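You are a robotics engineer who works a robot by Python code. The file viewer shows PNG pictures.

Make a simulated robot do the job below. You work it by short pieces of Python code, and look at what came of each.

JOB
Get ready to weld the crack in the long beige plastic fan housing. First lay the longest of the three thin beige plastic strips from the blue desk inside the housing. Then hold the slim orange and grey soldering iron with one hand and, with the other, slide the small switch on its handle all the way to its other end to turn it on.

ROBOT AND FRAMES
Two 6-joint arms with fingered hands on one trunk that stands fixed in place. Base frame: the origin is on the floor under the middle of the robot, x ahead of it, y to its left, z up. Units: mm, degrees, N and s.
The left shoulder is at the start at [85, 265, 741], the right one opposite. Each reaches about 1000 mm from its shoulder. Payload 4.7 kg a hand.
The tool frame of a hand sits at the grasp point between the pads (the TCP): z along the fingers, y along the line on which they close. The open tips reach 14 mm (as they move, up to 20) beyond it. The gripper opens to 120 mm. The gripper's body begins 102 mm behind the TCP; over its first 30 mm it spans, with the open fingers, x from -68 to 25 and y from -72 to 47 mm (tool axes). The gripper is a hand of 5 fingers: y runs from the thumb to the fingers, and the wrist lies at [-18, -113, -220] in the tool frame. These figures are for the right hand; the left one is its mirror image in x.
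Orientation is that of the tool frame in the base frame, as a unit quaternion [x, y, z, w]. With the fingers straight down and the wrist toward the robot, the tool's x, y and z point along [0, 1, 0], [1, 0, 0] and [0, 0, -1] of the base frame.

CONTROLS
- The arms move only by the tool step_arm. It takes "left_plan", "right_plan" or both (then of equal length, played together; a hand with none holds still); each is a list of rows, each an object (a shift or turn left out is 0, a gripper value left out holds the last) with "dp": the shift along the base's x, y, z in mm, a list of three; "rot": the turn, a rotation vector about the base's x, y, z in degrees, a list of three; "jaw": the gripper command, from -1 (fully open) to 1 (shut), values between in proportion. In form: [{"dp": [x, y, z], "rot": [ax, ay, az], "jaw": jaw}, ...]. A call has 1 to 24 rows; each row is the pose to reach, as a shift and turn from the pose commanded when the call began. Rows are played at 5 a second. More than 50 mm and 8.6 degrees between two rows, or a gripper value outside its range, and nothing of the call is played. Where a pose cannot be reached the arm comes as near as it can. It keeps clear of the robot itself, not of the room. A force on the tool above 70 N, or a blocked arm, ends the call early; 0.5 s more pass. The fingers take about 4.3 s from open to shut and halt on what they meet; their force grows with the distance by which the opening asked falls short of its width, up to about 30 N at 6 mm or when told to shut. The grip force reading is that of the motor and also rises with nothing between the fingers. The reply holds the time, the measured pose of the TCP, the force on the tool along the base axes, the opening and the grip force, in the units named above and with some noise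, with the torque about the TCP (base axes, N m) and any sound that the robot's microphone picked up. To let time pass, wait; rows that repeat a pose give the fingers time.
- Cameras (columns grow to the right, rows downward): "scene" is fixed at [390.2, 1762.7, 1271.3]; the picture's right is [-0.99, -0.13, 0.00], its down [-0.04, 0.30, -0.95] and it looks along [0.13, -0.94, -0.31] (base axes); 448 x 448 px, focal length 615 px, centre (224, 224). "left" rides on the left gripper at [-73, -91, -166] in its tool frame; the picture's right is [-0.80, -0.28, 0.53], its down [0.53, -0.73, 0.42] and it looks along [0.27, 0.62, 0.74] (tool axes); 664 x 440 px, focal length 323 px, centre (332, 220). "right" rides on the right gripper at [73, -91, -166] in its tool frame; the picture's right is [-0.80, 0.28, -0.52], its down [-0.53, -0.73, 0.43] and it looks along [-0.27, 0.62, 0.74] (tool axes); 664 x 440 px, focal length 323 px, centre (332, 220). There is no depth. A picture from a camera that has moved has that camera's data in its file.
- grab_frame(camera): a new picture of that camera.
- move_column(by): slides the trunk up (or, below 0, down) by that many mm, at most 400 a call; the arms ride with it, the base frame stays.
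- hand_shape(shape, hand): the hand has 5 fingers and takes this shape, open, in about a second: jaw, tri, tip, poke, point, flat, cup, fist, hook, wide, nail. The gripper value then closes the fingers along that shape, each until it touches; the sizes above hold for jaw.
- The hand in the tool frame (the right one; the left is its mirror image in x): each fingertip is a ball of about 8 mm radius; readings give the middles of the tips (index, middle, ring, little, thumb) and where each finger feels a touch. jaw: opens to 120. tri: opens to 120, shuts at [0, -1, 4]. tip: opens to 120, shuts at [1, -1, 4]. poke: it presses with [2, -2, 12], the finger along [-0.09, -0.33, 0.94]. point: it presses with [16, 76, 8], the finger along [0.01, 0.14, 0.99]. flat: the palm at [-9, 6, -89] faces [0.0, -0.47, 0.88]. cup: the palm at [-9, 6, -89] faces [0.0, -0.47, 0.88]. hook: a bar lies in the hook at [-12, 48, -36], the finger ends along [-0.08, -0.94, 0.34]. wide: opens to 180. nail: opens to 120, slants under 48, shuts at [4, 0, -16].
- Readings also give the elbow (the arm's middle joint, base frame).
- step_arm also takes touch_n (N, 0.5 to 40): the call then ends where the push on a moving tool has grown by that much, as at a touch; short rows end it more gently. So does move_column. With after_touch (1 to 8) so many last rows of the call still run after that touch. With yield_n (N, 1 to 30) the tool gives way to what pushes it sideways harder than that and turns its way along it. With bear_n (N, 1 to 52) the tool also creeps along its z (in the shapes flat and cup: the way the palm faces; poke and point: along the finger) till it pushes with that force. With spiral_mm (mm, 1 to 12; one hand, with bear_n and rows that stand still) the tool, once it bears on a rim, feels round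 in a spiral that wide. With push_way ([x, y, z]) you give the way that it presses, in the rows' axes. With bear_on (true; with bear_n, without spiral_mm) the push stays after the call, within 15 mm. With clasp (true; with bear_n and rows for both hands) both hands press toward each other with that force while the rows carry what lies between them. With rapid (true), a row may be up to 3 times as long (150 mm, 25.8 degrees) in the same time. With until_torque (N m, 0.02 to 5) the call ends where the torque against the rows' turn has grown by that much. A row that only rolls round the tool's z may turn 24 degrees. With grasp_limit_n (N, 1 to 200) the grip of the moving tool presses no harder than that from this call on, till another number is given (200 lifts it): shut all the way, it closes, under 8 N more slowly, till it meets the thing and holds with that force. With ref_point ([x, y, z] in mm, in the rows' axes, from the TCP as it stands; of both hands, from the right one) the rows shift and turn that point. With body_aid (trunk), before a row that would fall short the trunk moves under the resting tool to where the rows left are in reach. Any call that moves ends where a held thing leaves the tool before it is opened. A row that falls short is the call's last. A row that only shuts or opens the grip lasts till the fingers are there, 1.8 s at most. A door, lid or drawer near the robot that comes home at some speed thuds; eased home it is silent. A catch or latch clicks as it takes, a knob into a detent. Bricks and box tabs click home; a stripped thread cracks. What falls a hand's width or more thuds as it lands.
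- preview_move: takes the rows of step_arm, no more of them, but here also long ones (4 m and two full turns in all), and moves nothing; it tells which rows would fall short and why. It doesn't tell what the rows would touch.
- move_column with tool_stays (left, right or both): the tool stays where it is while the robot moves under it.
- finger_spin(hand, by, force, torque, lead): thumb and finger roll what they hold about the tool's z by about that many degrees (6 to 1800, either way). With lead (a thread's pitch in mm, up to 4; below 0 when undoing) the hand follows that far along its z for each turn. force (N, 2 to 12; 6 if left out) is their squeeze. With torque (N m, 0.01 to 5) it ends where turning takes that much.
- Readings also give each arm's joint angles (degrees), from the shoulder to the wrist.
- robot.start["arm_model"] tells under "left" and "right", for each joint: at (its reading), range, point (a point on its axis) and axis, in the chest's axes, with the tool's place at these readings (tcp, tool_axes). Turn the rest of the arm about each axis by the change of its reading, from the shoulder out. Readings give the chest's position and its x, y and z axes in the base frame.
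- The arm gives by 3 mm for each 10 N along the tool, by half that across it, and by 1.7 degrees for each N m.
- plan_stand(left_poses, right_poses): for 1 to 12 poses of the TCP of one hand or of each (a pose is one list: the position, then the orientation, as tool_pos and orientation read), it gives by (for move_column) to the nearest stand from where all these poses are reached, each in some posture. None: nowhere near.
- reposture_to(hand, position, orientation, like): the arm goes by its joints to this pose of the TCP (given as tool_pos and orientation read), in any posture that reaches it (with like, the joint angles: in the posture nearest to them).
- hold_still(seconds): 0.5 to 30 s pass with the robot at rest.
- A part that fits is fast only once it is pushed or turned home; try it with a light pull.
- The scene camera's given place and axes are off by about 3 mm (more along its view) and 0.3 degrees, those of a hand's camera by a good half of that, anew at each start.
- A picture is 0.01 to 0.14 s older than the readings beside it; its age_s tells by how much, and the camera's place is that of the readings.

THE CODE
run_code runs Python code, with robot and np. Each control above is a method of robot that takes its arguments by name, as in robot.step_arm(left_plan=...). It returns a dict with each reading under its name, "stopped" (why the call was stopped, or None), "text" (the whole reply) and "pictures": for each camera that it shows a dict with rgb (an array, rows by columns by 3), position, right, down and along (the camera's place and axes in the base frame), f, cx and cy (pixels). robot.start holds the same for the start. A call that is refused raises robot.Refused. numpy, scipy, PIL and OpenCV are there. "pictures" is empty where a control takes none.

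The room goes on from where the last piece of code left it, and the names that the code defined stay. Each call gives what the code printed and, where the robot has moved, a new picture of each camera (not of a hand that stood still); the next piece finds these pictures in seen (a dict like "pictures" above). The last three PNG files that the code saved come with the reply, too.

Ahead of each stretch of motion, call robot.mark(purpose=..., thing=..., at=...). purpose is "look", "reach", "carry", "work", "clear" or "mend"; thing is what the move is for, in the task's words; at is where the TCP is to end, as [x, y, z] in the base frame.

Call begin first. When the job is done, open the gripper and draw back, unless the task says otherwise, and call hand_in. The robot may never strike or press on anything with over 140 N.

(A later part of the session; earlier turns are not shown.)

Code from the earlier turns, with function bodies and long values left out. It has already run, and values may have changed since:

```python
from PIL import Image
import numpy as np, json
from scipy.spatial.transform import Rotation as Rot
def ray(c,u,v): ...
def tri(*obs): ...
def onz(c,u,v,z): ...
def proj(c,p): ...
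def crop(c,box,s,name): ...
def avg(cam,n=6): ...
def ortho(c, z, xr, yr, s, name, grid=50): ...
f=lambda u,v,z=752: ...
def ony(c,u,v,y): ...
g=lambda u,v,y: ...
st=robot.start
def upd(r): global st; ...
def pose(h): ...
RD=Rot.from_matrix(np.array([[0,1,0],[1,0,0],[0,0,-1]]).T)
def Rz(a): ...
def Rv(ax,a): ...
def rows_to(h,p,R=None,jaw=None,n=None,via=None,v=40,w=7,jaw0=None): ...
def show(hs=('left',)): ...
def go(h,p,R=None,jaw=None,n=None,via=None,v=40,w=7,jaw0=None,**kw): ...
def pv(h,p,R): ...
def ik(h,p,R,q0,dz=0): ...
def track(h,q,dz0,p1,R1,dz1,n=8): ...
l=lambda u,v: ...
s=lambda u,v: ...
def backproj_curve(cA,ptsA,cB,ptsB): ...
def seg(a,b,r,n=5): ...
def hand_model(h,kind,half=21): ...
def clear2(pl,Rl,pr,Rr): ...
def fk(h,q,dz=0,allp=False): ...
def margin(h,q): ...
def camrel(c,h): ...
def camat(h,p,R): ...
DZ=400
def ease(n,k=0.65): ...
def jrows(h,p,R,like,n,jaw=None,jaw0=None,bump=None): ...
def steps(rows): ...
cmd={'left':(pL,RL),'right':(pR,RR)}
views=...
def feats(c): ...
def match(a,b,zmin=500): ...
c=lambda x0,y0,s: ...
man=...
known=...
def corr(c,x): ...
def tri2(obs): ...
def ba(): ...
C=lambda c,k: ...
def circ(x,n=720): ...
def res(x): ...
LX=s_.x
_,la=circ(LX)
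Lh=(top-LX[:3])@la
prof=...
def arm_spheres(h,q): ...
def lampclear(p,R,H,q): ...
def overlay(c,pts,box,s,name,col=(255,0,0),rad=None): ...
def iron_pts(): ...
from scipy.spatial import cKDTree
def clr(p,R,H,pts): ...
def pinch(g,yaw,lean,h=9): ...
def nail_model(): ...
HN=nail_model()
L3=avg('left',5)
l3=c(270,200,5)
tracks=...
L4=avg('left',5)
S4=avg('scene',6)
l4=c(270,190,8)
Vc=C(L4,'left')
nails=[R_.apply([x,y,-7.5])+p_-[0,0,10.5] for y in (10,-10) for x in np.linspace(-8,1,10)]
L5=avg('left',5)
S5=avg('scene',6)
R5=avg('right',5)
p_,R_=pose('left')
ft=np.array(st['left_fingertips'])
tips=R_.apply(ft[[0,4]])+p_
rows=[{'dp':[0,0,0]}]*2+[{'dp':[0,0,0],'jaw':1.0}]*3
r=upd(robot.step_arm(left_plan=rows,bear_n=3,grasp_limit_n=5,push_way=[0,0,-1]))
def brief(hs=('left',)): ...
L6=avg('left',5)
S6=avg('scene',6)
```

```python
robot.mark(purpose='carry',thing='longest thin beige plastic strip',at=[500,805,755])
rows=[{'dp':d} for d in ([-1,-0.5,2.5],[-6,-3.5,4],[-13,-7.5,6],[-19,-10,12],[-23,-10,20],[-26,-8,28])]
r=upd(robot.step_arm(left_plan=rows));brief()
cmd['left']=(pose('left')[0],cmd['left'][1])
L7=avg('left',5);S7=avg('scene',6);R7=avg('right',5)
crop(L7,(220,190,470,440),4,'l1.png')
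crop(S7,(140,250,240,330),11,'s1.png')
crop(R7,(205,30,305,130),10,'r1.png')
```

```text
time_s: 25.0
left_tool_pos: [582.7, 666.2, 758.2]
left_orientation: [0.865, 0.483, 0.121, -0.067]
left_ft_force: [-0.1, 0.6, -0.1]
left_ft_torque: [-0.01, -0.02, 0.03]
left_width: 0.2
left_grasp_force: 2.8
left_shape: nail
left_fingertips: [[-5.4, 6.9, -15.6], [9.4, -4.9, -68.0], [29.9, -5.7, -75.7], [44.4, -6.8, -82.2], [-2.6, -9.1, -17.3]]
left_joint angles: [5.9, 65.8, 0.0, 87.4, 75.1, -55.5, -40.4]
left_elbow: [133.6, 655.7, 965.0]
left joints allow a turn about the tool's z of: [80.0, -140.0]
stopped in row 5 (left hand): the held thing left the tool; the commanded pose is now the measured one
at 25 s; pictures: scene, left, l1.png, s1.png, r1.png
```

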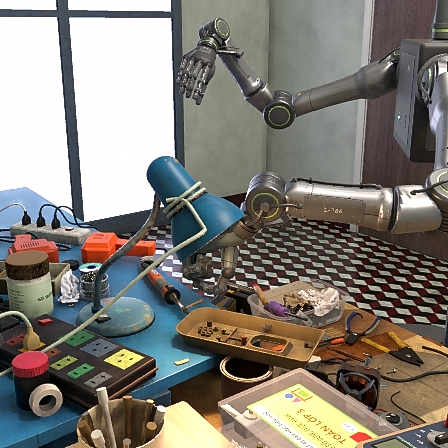

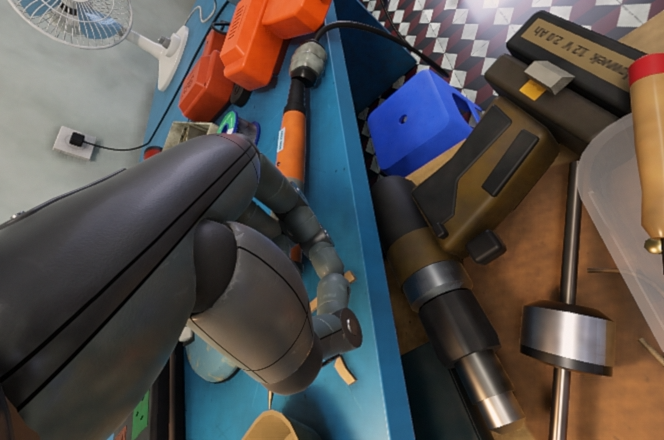

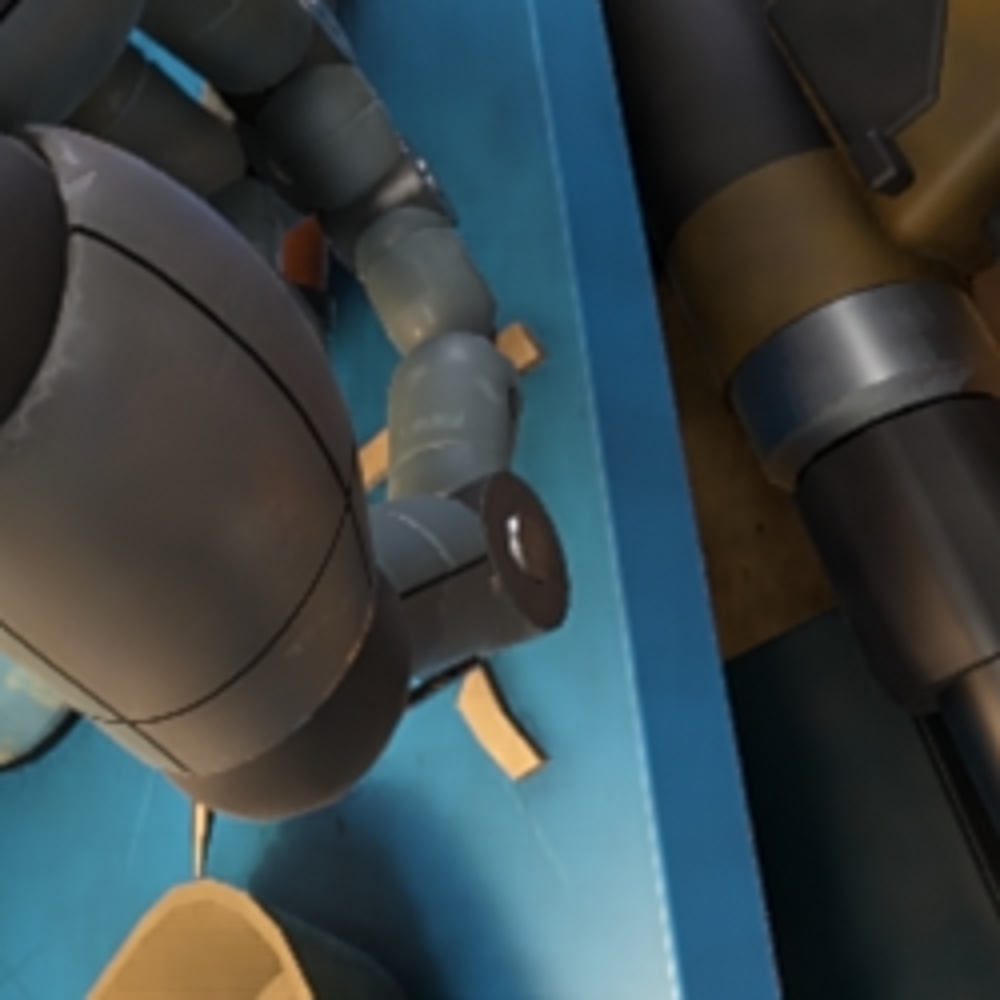

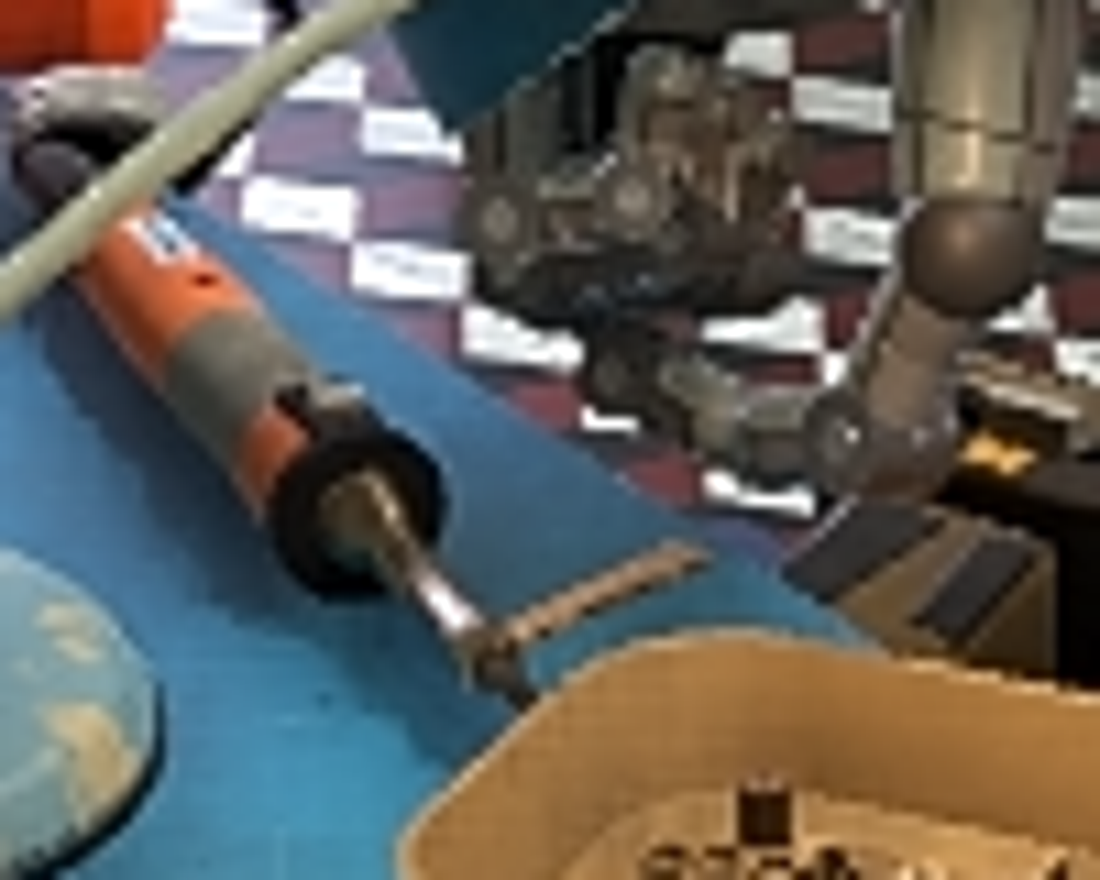

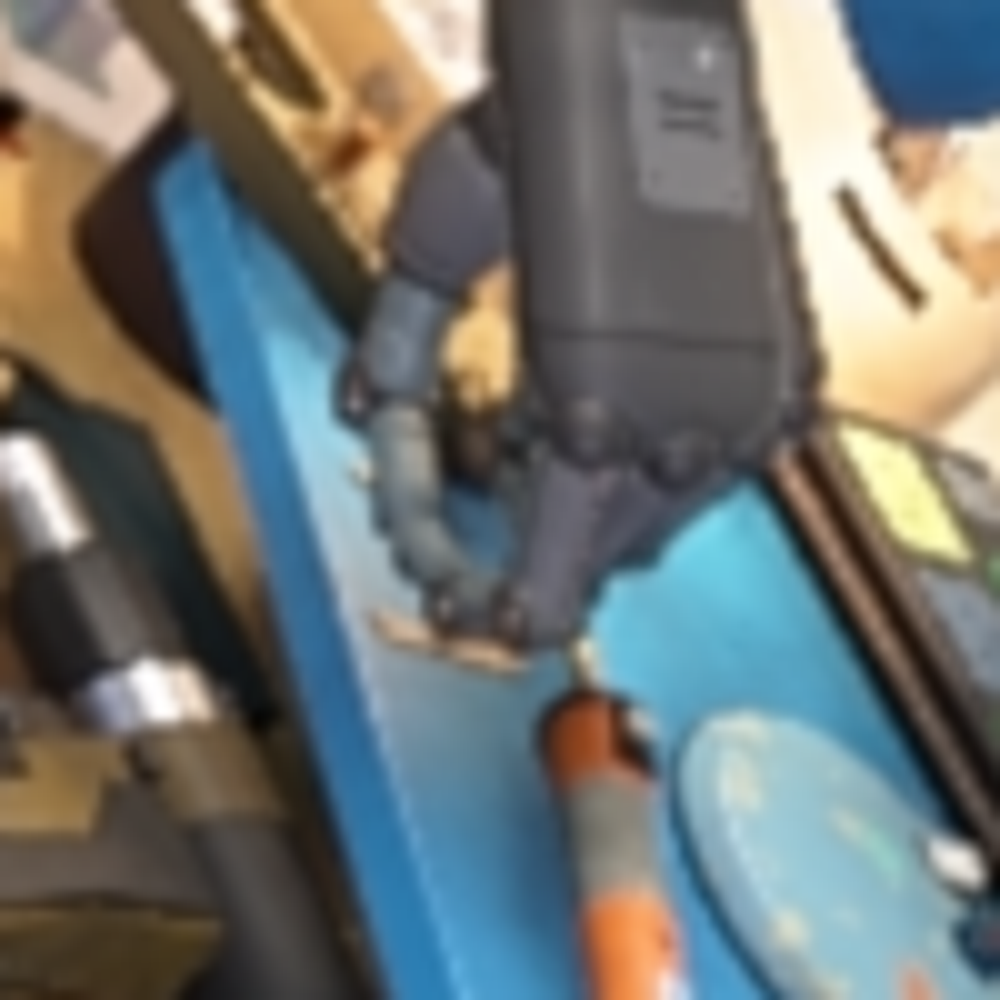

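```python
l7=c(220,190,4);s11=c(140,250,11);r7=c(205,30,10)
views['L4']=(L4,'left');views['L5']=(L5,'left');views['L7']=(L7,'left')
man['c1']={'L3':l3(630,627),'L4':l4(672,643),'L5':l4(598,613)}
man['c2']={'L3':l3(671,648),'L4':l4(738,670),'L5':l4(668,643)}
man['small']['L7']=l7(494,726)
man['e7']={'L7':l7(528,336),'S':s11(692,551),'R2':r7(376,621)}
for a,b in [('L3','L4'),('L3','L7'),('L2','L7'),('L2','L4')]:
    m=match(a,b);print(a,b,len(m));tracks+=m[::max(1,len(m)//25)]
known+=[('L2',l4(425,505),known[0][2]),('L2',l4(552,922),known[1][2])]*2
X=ba();V={n:C(c_,k) for n,(c_,k) in views.items()}
for k,t in man.items():
    p=tri2([(V[n],*uv) for n,uv in t.items()]);print(k,p.round(1),{n:(proj(V[n],p)-uv).round(1).tolist() for n,uv in t.items()})
for v,uv,p in known:print(v,(proj(V[v],p)-uv).round(1))
ortho(V['L7'],747.5,(530,690),(620,780),6,'o1.png',grid=10);ortho(C(S7,'scene'),747.5,(530,690),(620,780),6,'o2.png',grid=10)
im=Image.new('RGB',(1920,960));im.paste(Image.open('o1.png'),(0,0));im.paste(Image.open('o2.png'),(960,0));im.save('o.png')
import os;os.remove('o1.png');os.remove('o2.png')
```

```text
L3 L4 124
L3 L7 140
L2 L7 6
L2 L4 10
[[-4.62 -0.24 -0.5  -0.22 -0.12 -0.23]
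 [-1.74  2.53  0.15  0.3  -0.03 -0.08]
 [-1.45 -0.39  0.64  0.05 -0.24  0.26]] 0.210145990307808
screw [689.9 608.6 772.9] {'L1': [-0.1, -0.0], 'S': [0.1, 0.4], 'L2': [-0.2, 0.3], 'R2': [-0.0, -0.0], 'L3': [-0.1, -0.3]}
label [702.9 587.8 773.2] {'L1': [-0.1, -0.4], 'S': [0.1, 0.3], 'L2': [-0.0, -0.1], 'R2': [-0.1, -0.3]}
gunhole [761.3 456.1 788.4] {'L1': [0.0, -0.2], 'S': [0.0, 0.1], 'L2': [0.1, 0.0], 'L0': [-0.1, 0.0]}
stripend [598.4 662.3 748. ] {'L1': [-0.3, -0.4], 'S': [0.5, 0.2], 'R2': [0.3, 0.1], 'L3': [0.0, -0.1]}
stripend2 [601.6 718.4 748.1] {'L1': [-0.1, -0.1], 'R2': [-0.4, -0.1], 'L3': [-0.1, -0.0]}
small [563.5 710.3 748.2] {'L1': [-0.1, -0.1], 'L2': [0.0, 0.7], 'R2': [0.0, 0.2], 'L3': [-0.6, 0.4], 'L7': [0.4, -0.5]}
knob [648.1 671.1 780.3] {'L1': [-0.3, -0.2], 'S': [-0.0, -0.1], 'R2': [-0.5, -0.0]}
spool [840.5 594.7 776.9] {'L1': [-0.2, -0.0], 'L2': [0.1, -0.1], 'S': [0.1, 0.1]}
stripB [583.4 894.9 746.5] {'L2': [0.1, 0.3], 'S': [-0.2, -0.1]}
post [557.6 770.4 759.7] {'L2': [0.1, 0.3], 'S': [-0.3, -0.1]}
stoolhole [1081.4  348.4  288.7] {'L1': [0.1, -0.1], 'L2': [0.0, 0.1], 'L0': [-0.2, -0.0], 'R0': [0.1, 0.1]}
c1 [605.3 664.5 744.1] {'L3': [-0.6, 0.6], 'L4': [-0.3, -0.2], 'L5': [0.7, -0.3]}
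c2 [597.1 663.3 744.6] {'L3': [-0.8, 0.8], 'L4': [-0.1, -0.0], 'L5': [0.6, -0.5]}
e7 [588.6 658.4 748.2] {'L7': [0.1, 0.1], 'S': [-0.1, -0.3], 'R2': [0.3, 0.3]}
S [-0.4 -0.8]
S [0.2 0. ]
L2 [-1.3 -4.2]
L2 [-0.2 -0.2]
L2 [ 0.4 -2.8]
L2 [ 0.4 -0.6]
L2 [ 0.4 -2.8]
L2 [ 0.4 -0.6]
at 25 s; pictures: o.png
```

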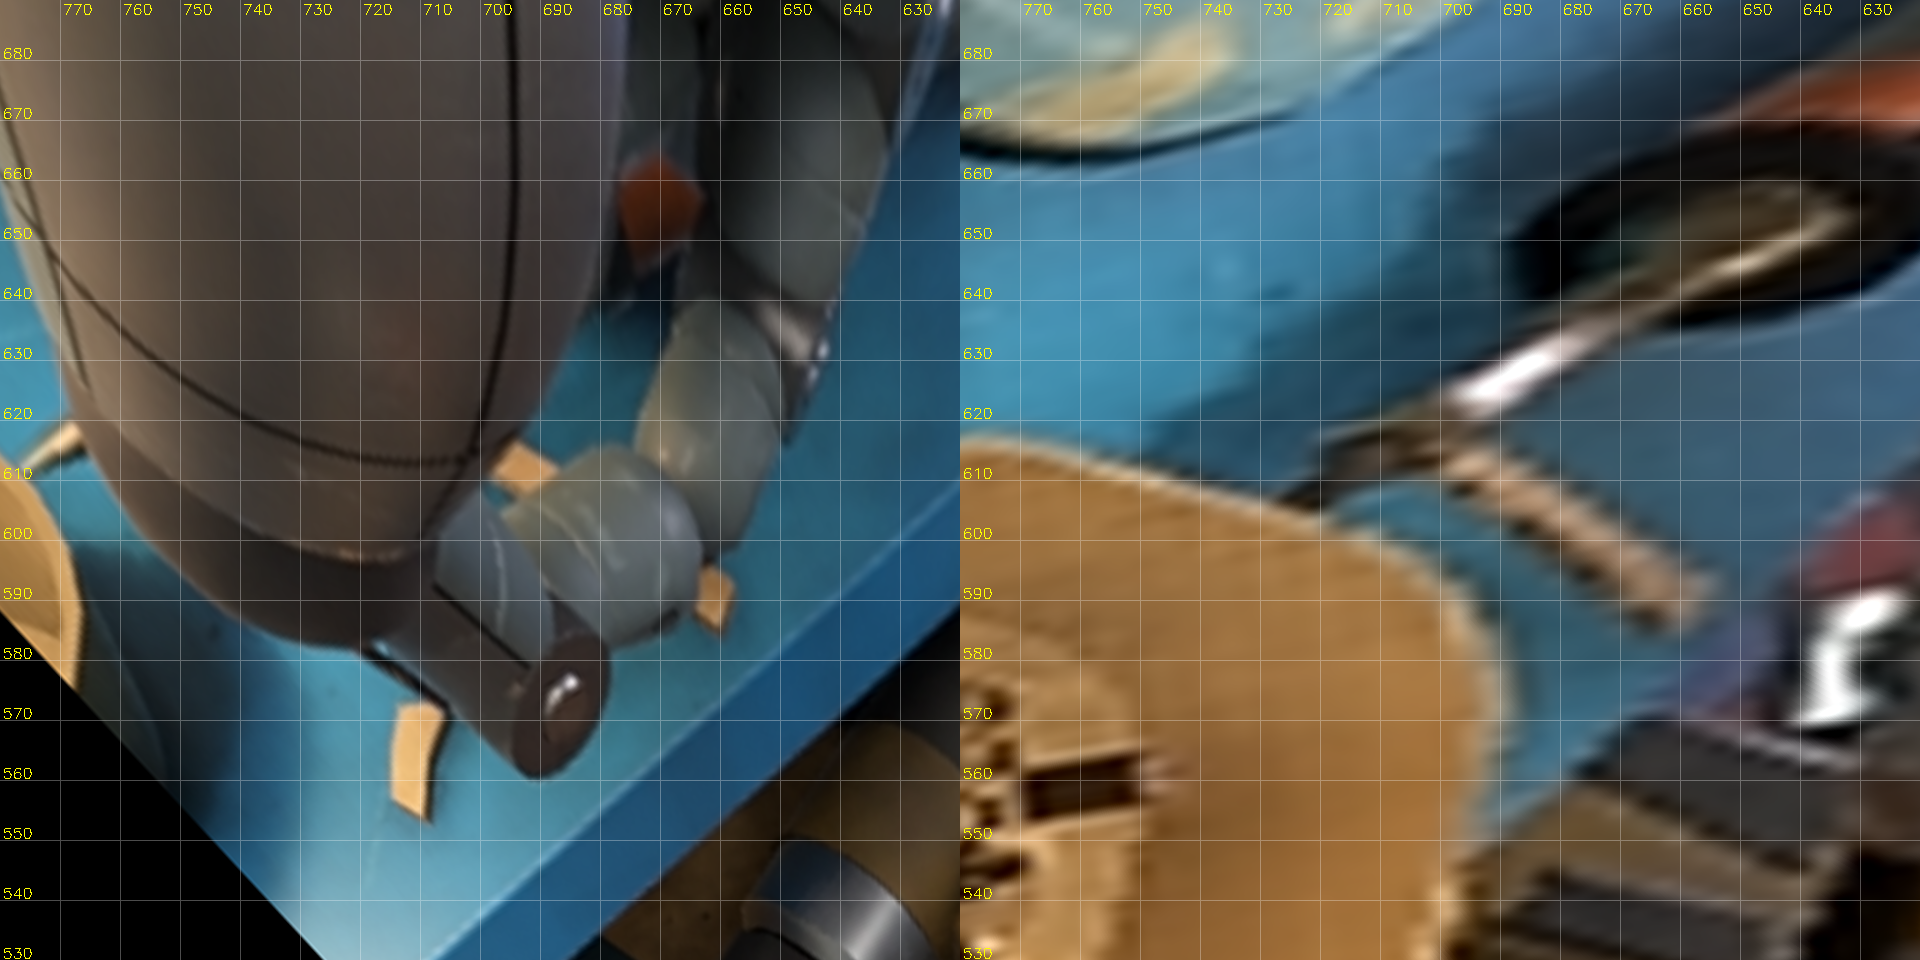

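```python
IC=np.array([646,680,761.5]);IU=np.array([646-721.5,680-561.5,0.]);IU/=np.linalg.norm(IU);IS=np.array([IU[1],-IU[0],0]);IRON=iron_pts()
ZD=745.5
def wrist_pts(q):
    pts=fk('left',q,DZ,True);p,R=fk('left',q,DZ)
    fa=pts[5]-pts[4];fa/=np.linalg.norm(fa);ha=pts[6]-pts[5];ha/=np.linalg.norm(ha);ax=np.cross(fa,ha);ax/=np.linalg.norm(ax)
    e2=np.cross(ax,fa);t=np.linspace(0,2*np.pi,40)
    return pts[5]-p,np.vstack([ax*s_+36*(np.outer(np.cos(t),fa)+np.outer(np.sin(t),e2)) for s_ in (-42,0,42)])
LT=cKDTree(np.vstack([circ(np.r_[LX[:3]+la*h,LX[3:5],np.interp(h,*np.array(prof).T)],150)[0] for h in np.arange(0,Lh+27,3)]))
def wclear(p,q):
    o,w=wrist_pts(q);return round(float(LT.query(p+o+w)[0].min()),1)
p=np.array([604.4,677.7,741.5]);R=cmd['left'][1];q=[10.2,62.2,0,80.9,73.9,-57.3,-45.4]
print('last touch',clr(p,R,HN,IRON),lampclear(p,R,HN,q),wclear(p,q))
for g_ in [(594,666.5),(597,671),(588,670),(584,672),(580,675),(575,680),(590,660)]:
  for yaw,lean in [(-35,0),(-25,0),(-25,5),(-15,0),(-10,0),(0,0)]:
    p,R=pinch([*g_,ZD],yaw,lean);q,e=ik('left',p,R,[10,63,0,81,66,-58,-6],DZ)
    th=R.apply([-3,-13,-7.5])+p
    print(g_,yaw,lean,'lamp',lampclear(p,R,HN,q)[0],wclear(p,q),'iron',clr(p,R,HN,IRON),'edge',round(th[0]*.74+th[1]*.672-868.8,1))
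p_,R_=pose('left');o,w=wrist_pts(st['left_joint angles'])
overlay(C(S7,'scene'),p_+o+w,(190,150,330,260),8,'s1.png')
overlay(C(R7,'right'),p_+o+w,(190,0,370,110),6,'r1.png')
```

```text
last touch (2.9, [12.0, 38.0, -39.0]) (27.0, 'arm') 19.2
(594, 666.5) -35 0 lamp -29.7 4.9 iron (-5.8, [33.0, 35.0, -43.0]) edge 16.3
(594, 666.5) -25 0 lamp -12.5 1.6 iron (-2.4, [33.0, 35.0, -43.0]) edge 14.1
(594, 666.5) -25 5 lamp 5.2 0.8 iron (-1.3, [33.0, 35.0, -43.0]) edge 14.8
(594, 666.5) -15 0 lamp 7.1 1.6 iron (-5.0, [12.0, 38.0, -39.0]) edge 12.0
(594, 666.5) -10 0 lamp 17.1 11.2 iron (-5.5, [12.0, 38.0, -39.0]) edge 11.1
(594, 666.5) 0 0 lamp 36.6 31.4 iron (-8.1, [-4.0, 42.0, -28.0]) edge 9.4
(597, 671) -35 0 lamp -34.9 1.0 iron (-6.4, [33.0, 35.0, -43.0]) edge 21.5
(597, 671) -25 0 lamp -17.6 1.0 iron (-5.7, [12.0, 38.0, -39.0]) edge 19.3
(597, 671) -25 5 lamp 0.0 1.9 iron (-3.5, [12.0, 38.0, -39.0]) edge 20.0
(597, 671) -15 0 lamp 1.9 0.5 iron (-7.8, [12.0, 38.0, -39.0]) edge 17.3
(597, 671) -10 0 lamp 11.8 6.1 iron (-8.3, [-4.0, 42.0, -28.0]) edge 16.3
(597, 671) 0 0 lamp 31.3 26.1 iron (-7.0, [-4.0, 38.0, -21.0]) edge 14.6
(588, 670) -35 0 lamp -31.6 1.9 iron (-3.5, [33.0, 35.0, -43.0]) edge 14.2
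(588, 670) -25 0 lamp -12.9 0.8 iron (-0.2, [12.0, 38.0, -39.0]) edge 12.0
(588, 670) -25 5 lamp 4.8 0.8 iron (2.0, [12.0, 38.0, -39.0]) edge 12.7
(588, 670) -15 0 lamp 6.9 0.4 iron (-1.3, [12.0, 38.0, -39.0]) edge 9.9
(588, 670) -10 0 lamp 16.8 10.1 iron (-1.0, [-5.0, 46.0, -34.0]) edge 9.0
(588, 670) 0 0 lamp 36.3 30.0 iron (-5.8, [-5.0, 46.0, -34.0]) edge 7.3
(584, 672) -35 0 lamp -31.6 0.6 iron (-0.0, [33.0, 35.0, -43.0]) edge 12.6
(584, 672) -25 0 lamp -12.3 2.0 iron (2.0, [12.0, 38.0, -39.0]) edge 10.4
(584, 672) -25 5 lamp 5.2 1.2 iron (3.9, [12.0, 38.0, -39.0]) edge 11.1
(584, 672) -15 0 lamp 7.5 0.4 iron (2.6, [12.0, 38.0, -39.0]) edge 8.3
(584, 672) -10 0 lamp 17.3 10.0 iron (0.8, [-5.0, 46.0, -34.0]) edge 7.4
(584, 672) 0 0 lamp 36.5 29.9 iron (-4.2, [-5.0, 46.0, -34.0]) edge 5.7
(580, 675) -35 0 lamp -32.4 1.5 iron (4.4, [33.0, 35.0, -43.0]) edge 11.6
(580, 675) -25 0 lamp -12.5 2.6 iron (5.1, [12.0, 38.0, -39.0]) edge 9.4
(580, 675) -25 5 lamp 5.1 1.1 iron (6.6, [12.0, 38.0, -39.0]) edge 10.1
(580, 675) -15 0 lamp 7.5 1.9 iron (4.9, [-5.0, 46.0, -34.0]) edge 7.4
(580, 675) -10 0 lamp 17.3 10.2 iron (2.0, [-5.0, 46.0, -34.0]) edge 6.4
(580, 675) 0 0 lamp 36.0 29.0 iron (-1.0, [-6.0, 51.0, -40.0]) edge 4.7
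(575, 680) -35 0 lamp -32.6 1.3 iron (8.9, [33.0, 35.0, -43.0]) edge 11.3
(575, 680) -25 0 lamp -12.5 6.4 iron (8.1, [33.0, 35.0, -43.0]) edge 9.1
(575, 680) -25 5 lamp 4.3 3.1 iron (11.2, [12.0, 38.0, -39.0]) edge 9.8
(575, 680) -15 0 lamp 6.8 5.4 iron (6.3, [-5.0, 46.0, -34.0]) edge 7.0
(575, 680) -10 0 lamp 16.4 10.6 iron (4.3, [-6.0, 51.0, -40.0]) edge 6.1
(575, 680) 0 0 lamp 34.9 27.6 iron (3.4, [-6.0, 55.0, -47.0]) edge 4.4
(590, 660) -35 0 lamp -23.0 2.6 iron (-3.3, [33.0, 35.0, -43.0]) edge 8.9
(590, 660) -25 0 lamp -5.1 1.8 iron (-3.8, [33.0, 35.0, -43.0]) edge 6.8
(590, 660) -25 5 lamp 12.7 7.3 iron (-0.9, [33.0, 35.0, -43.0]) edge 7.4
(590, 660) -15 0 lamp 14.7 8.7 iron (0.1, [12.0, 38.0, -39.0]) edge 4.7
(590, 660) -10 0 lamp 24.7 18.7 iron (-1.2, [12.0, 38.0, -39.0]) edge 3.8
(590, 660) 0 0 lamp 43.7 39.0 iron (-2.1, [-5.0, 46.0, -34.0]) edge 2.0
at 25 s; pictures: s1.png, r1.png
```

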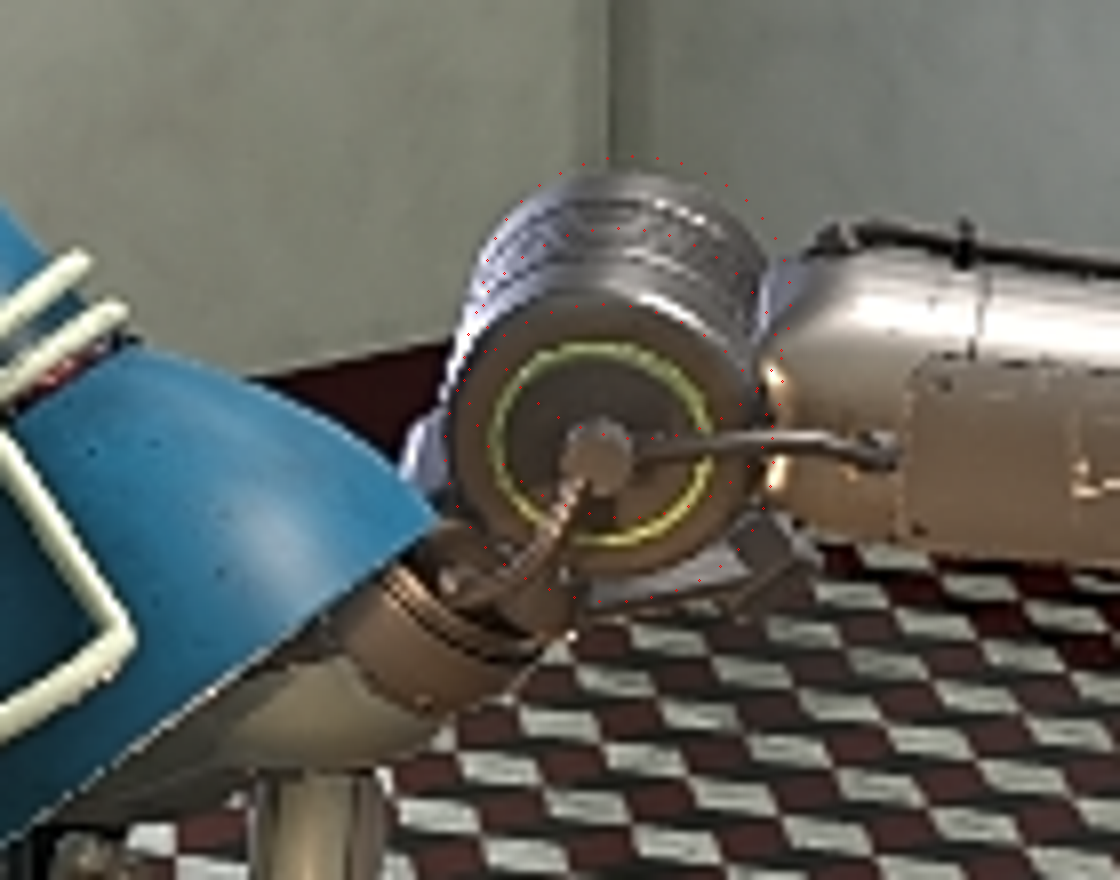

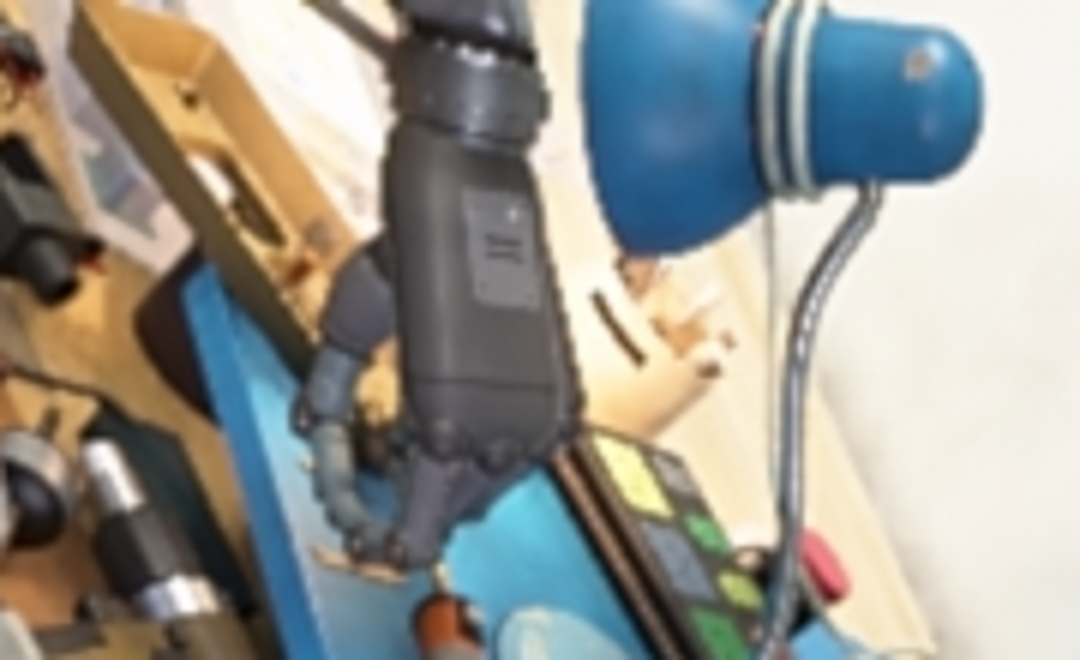

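```python
robot.mark(purpose='mend',thing='longest thin beige plastic strip',at=[583,675,738])
cmd['left']=pose('left')
p,R=pinch([597.5,671,ZD],-33,16,h=10.5+3.5);p0,R0_=cmd['left'];d=p-p0;rv=(R*R0_.inv()).as_rotvec(degrees=True);print(p,d,rv)
rows=[{'dp':(d*[a,a,b]).tolist(),'rot':(rv*a).tolist(),'jaw':0.767} for a,b in ((.2,0),(.55,.15),(.85,.4),(1,.7),(1,1))]
rows+=[{'dp':(d-[0,0,z]).tolist(),'rot':rv.tolist()} for z in np.arange(1.2,8,1.2)]
r=upd(robot.step_arm(left_plan=rows,touch_n=2.5));brief()
L8=avg('left',5);S8=avg('scene',6)
p_,R_=pose('left');ft=np.array(st['left_fingertips']);tips=R_.apply(ft[[0,4]])+p_;print(tips)
crop(L8,(270,190,420,340),8,'l1.png')
crop(S8,(140,250,240,330),11,'s1.png')
```

```text
[601.73435806 677.52033963 745.08454361] [ 19.03435806  11.32033963 -13.11545639] [ 0.11858996 -0.00890845 -1.34851252]
time_s: 27.9
left_tool_pos: [600.7, 677.0, 741.2]
left_orientation: [0.87, 0.473, 0.123, -0.068]
left_ft_force: [0.6, 0.7, 0.8]
left_ft_torque: [-0.03, -0.01, 0.02]
left_width: 14.0
left_grasp_force: 0.2
left_shape: nail
left_fingertips: [[-3.9, 16.3, -14.9], [10.8, -4.5, -56.8], [30.1, -7.8, -66.6], [43.4, -10.5, -74.3], [-2.8, -15.7, -17.6]]
left_touch: [[-8.1, 10.2, -5.6], -, -, -, -]
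left_joint angles: [9.8, 62.5, 0.0, 80.9, 75.1, -57.3, -47.0]
left_elbow: [156.7, 642.5, 947.5]
left joints allow a turn about the tool's z of: [90.0, -150.0]
stopped in row 11 (left hand): the force on the tool changed by as much as was asked; the commanded pose now lies on the row's line, as far along as the tool got
[[610.11548748 661.50276015 754.39447431]
 [583.42451164 679.14694267 757.35667475]]
at 28 s; pictures: scene, left, l1.png, s1.png
```

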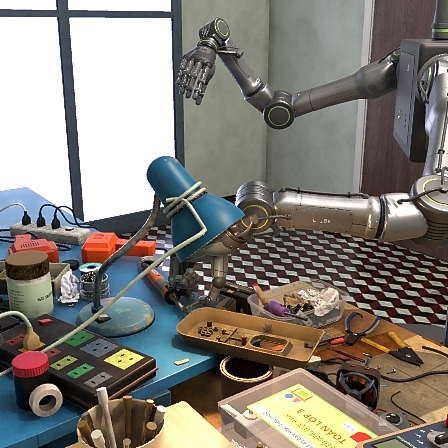

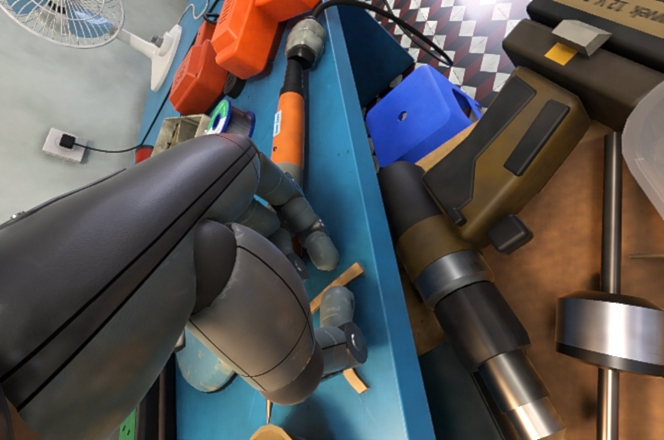

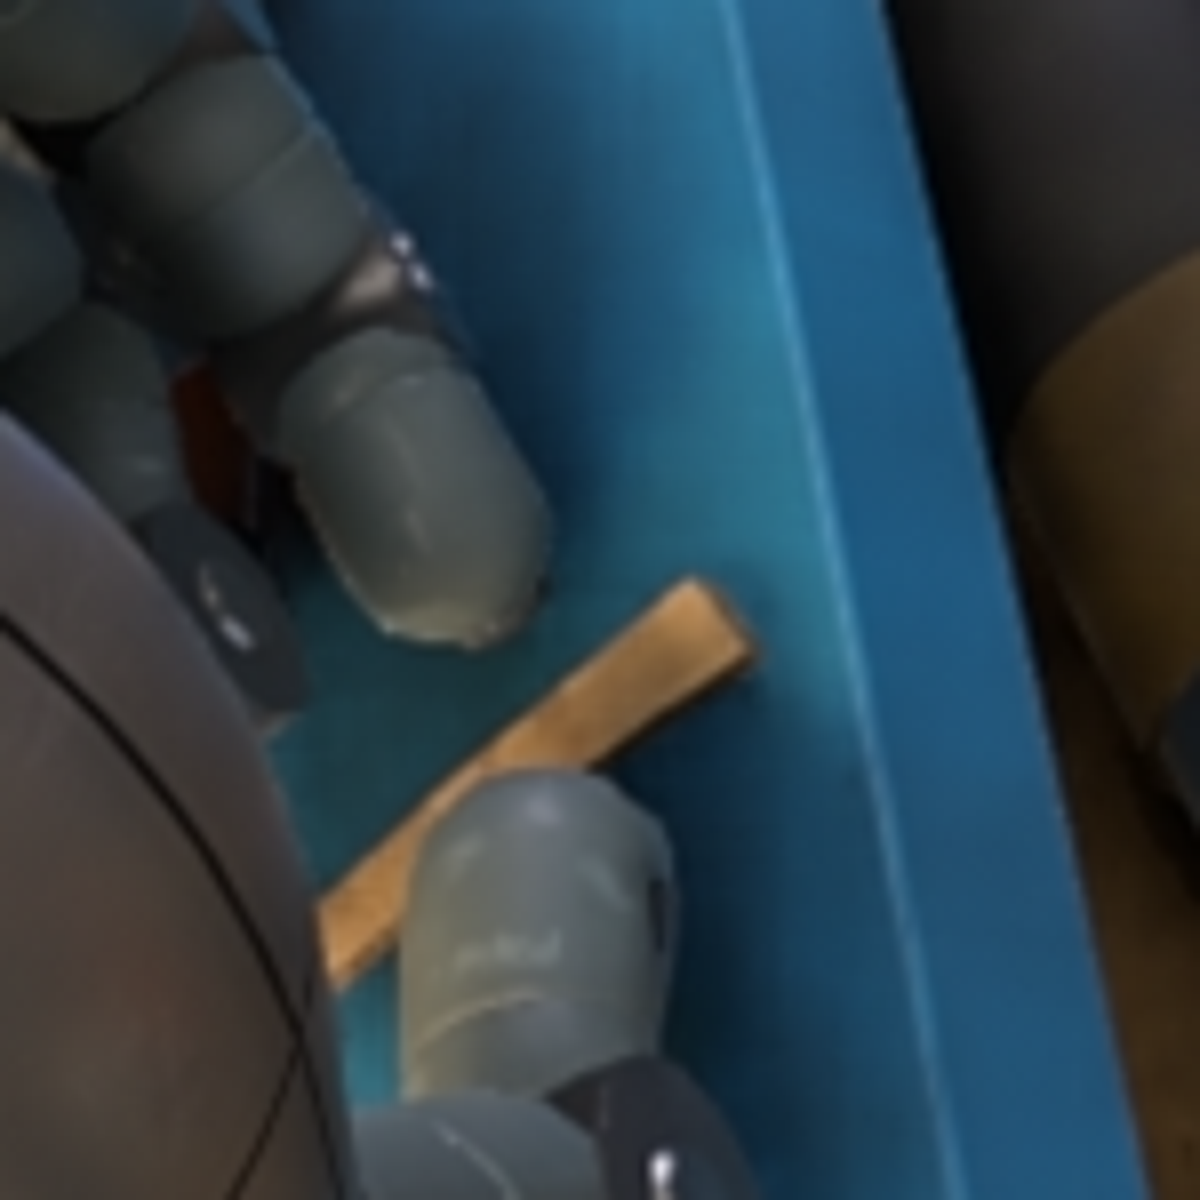

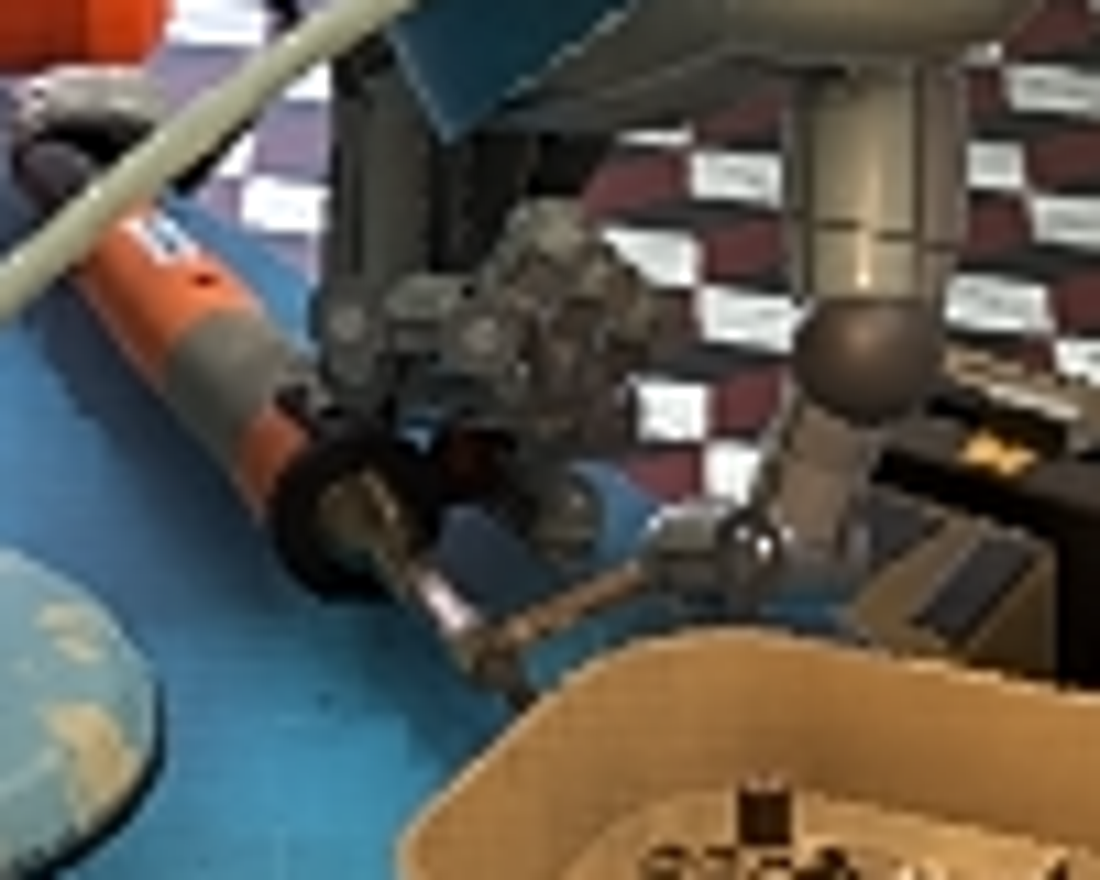

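```python
rows=[{'dp':[0,0,0]}]*2+[{'dp':[0,0,0],'jaw':1.0}]*2
r=upd(robot.step_arm(left_plan=rows,bear_n=4,grasp_limit_n=5,push_way=[0,0,-1]));brief()
p0,R0_=pose('left');PIV=np.array([-8,0,-7.]);c0=p0+R0_.apply(PIV);print('corner',c0)
Rt=Rz(-5)*RD;ct=np.array([583.5,667.5,c0[2]]);rv=(Rt*R0_.inv()).as_rotvec(degrees=True)
rows=[];q=np.array(st['left_joint angles'])
for t in ease(10,0.5):
    Rr=Rot.from_rotvec(rv*t,degrees=True)*R0_;tp=1-(1-t)**1.6;pp=c0+(ct-c0)*tp-Rr.apply(PIV)
    q,e=ik('left',pp,Rr,q,DZ);print(pp.round(1),wclear(pp,q),lampclear(pp,Rr,HN,q),clr(pp,Rr,HN,IRON))
    rows.append({'dp':(pp-p0).tolist(),'rot':(rv*t).tolist()})
L9=avg('left',4);crop(L9,(270,190,420,340),8,'l1.png')
```

```text
time_s: 30.2
left_tool_pos: [602.5, 678.3, 741.1]
left_orientation: [0.87, 0.473, 0.124, -0.068]
left_ft_force: [-0.1, -1.3, 4.9]
left_mean force: [0.62, -0.03, 3.24]
left_ft_torque: [-0.02, 0.02, 0.03]
left_width: 3.2
left_grasp_force: 5.2
left_shape: nail
left_fingertips: [[-5.2, 9.1, -15.2], [11.0, -2.7, -66.9], [29.1, -8.5, -75.2], [43.2, -7.5, -80.5], [-2.6, -10.6, -16.5]]
left_touch: [[-3.0, 2.7, -8.0], -, -, -, [0.2, -3.5, -6.9]]
left_joint angles: [9.8, 62.5, 0.0, 80.8, 75.1, -57.2, -47.3]
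left_elbow: [157.1, 641.7, 949.1]
left joints allow a turn about the tool's z of: [90.0, -150.0]
corner [597.2639175  670.20647483 745.58088053]
[600.8 678.1 740.9] 17.1 (23.0, 'arm') (3.6, [12.0, 38.0, -39.0])
[598.6 677.8 740.7] 17.7 (23.8, 'arm') (3.2, [12.0, 38.0, -39.0])
[596.1 677.5 740.4] 18.4 (24.7, 'arm') (2.6, [12.0, 38.0, -39.0])
[593.5 677.2 740.1] 19.0 (25.5, 'arm') (1.9, [12.0, 38.0, -39.0])
[591.  676.8 739.8] 19.7 (26.2, 'arm') (1.3, [12.0, 38.0, -39.0])
[588.8 676.4 739.5] 20.1 (26.8, 'arm') (1.6, [12.0, 38.0, -39.0])
[586.9 676.1 739.2] 20.3 (27.1, 'arm') (2.2, [-4.0, 42.0, -28.0])
[585.6 675.8 738.9] 20.4 (27.3, 'arm') (0.8, [-5.0, 46.0, -34.0])
[584.7 675.6 738.7] 20.3 (27.2, 'arm') (-0.6, [-5.0, 46.0, -34.0])
[584.2 675.5 738.6] 20.1 (27.0, 'arm') (-1.8, [-5.0, 46.0, -34.0])
at 30 s; pictures: scene, left, l1.png
```

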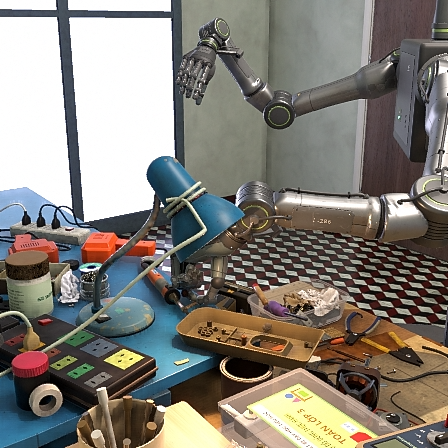

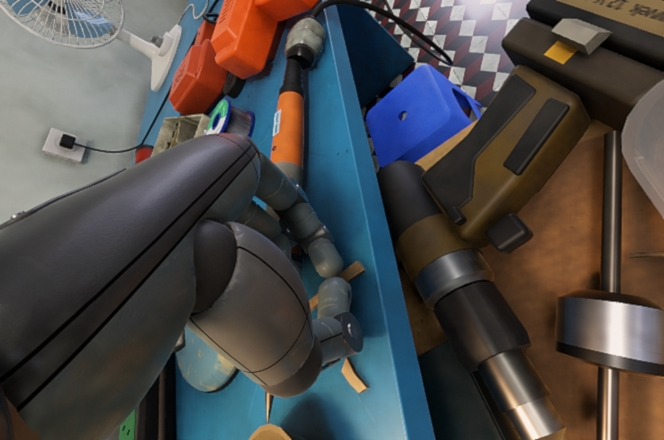

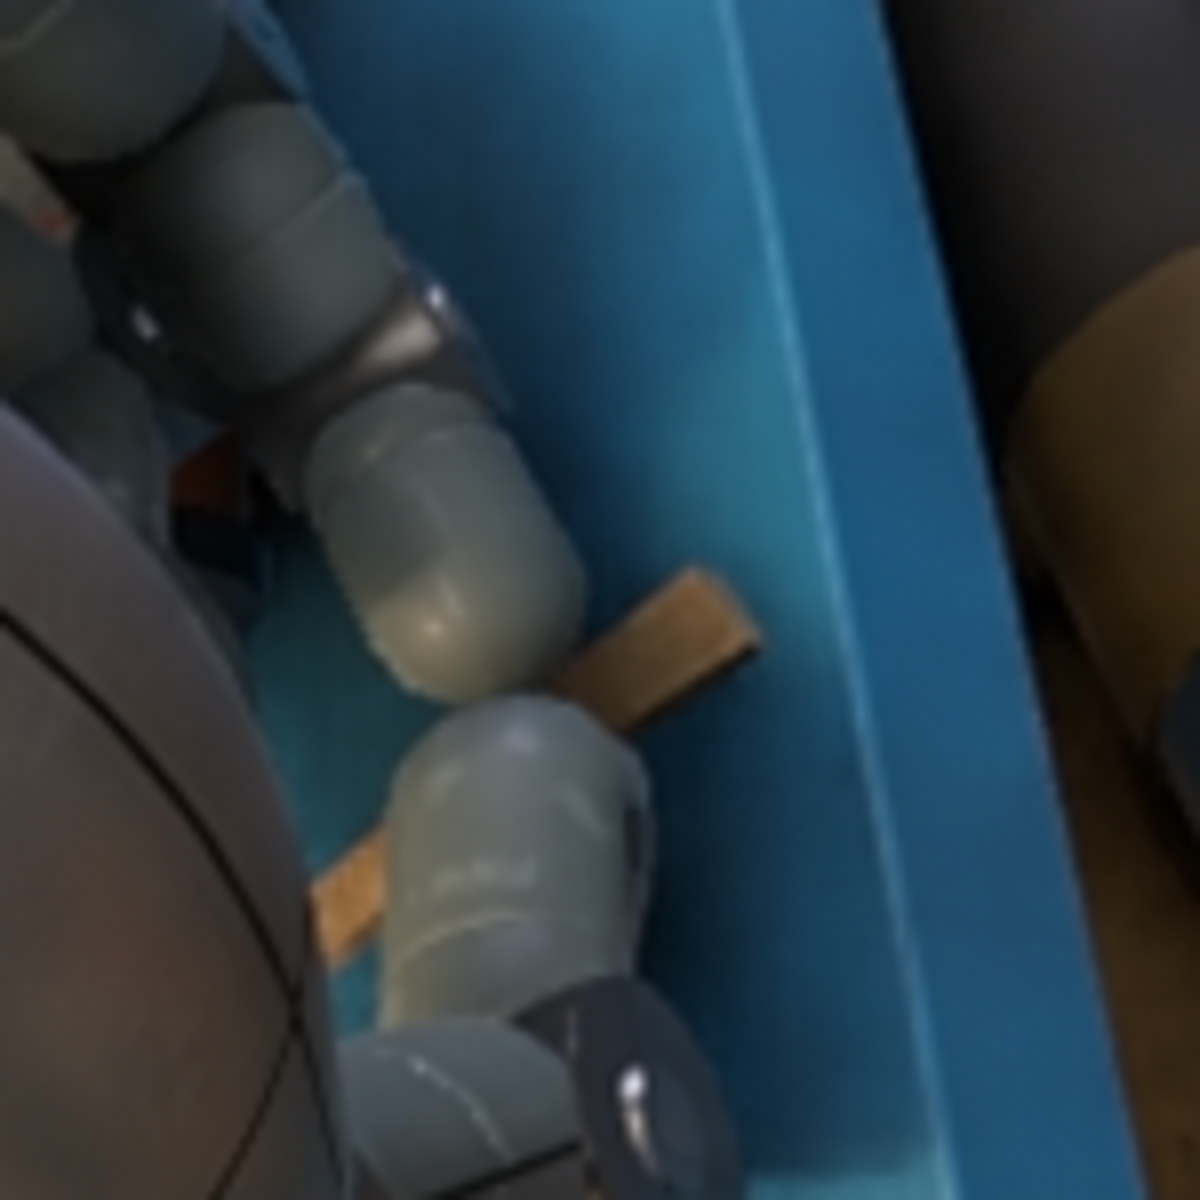

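```python
ct=np.array([583,666.5,c0[2]]);rows=[]
for t in ease(10,0.5):
    Rr=Rot.from_rotvec(rv*t,degrees=True)*R0_;tp=1-(1-t)**1.6;pp=c0+(ct-c0)*tp-Rr.apply(PIV)
    rows.append({'dp':(pp-p0).tolist(),'rot':(rv*t).tolist()})
r=upd(robot.step_arm(left_plan=rows,bear_n=3,push_way=[0,0,-1]));brief()
L9=avg('left',5);S9=avg('scene',6);R9=avg('right',5)
crop(L9,(270,190,420,400),6,'l1.png')
crop(S9,(140,250,240,330),11,'s1.png')
crop(R9,(205,30,305,130),10,'r1.png')
```

```text
time_s: 32.7
left_tool_pos: [583.1, 673.7, 739.2]
left_orientation: [0.74, 0.672, 0.0, 0.002]
left_ft_force: [0.8, -0.5, 3.8]
left_ft_torque: [-0.05, -0.02, 0.0]
left_width: 1.9
left_grasp_force: 4.6
left_shape: nail
left_fingertips: [[-4.6, 8.6, -15.5], [10.2, -3.4, -68.2], [29.9, -4.9, -75.6], [44.0, -7.4, -81.5], [-2.6, -11.6, -15.7]]
left_touch: [[-9.5, 2.1, -8.7], -, -, -, [-7.0, -5.0, -7.9]]
left_joint angles: [7.7, 63.9, 0.0, 82.6, 70.6, -57.2, -11.7]
left_elbow: [144.2, 647.0, 954.3]
left joints allow a turn about the tool's z of: [80.0, -110.0]
at 33 s; pictures: scene, left, l1.png, s1.png, r1.png
```

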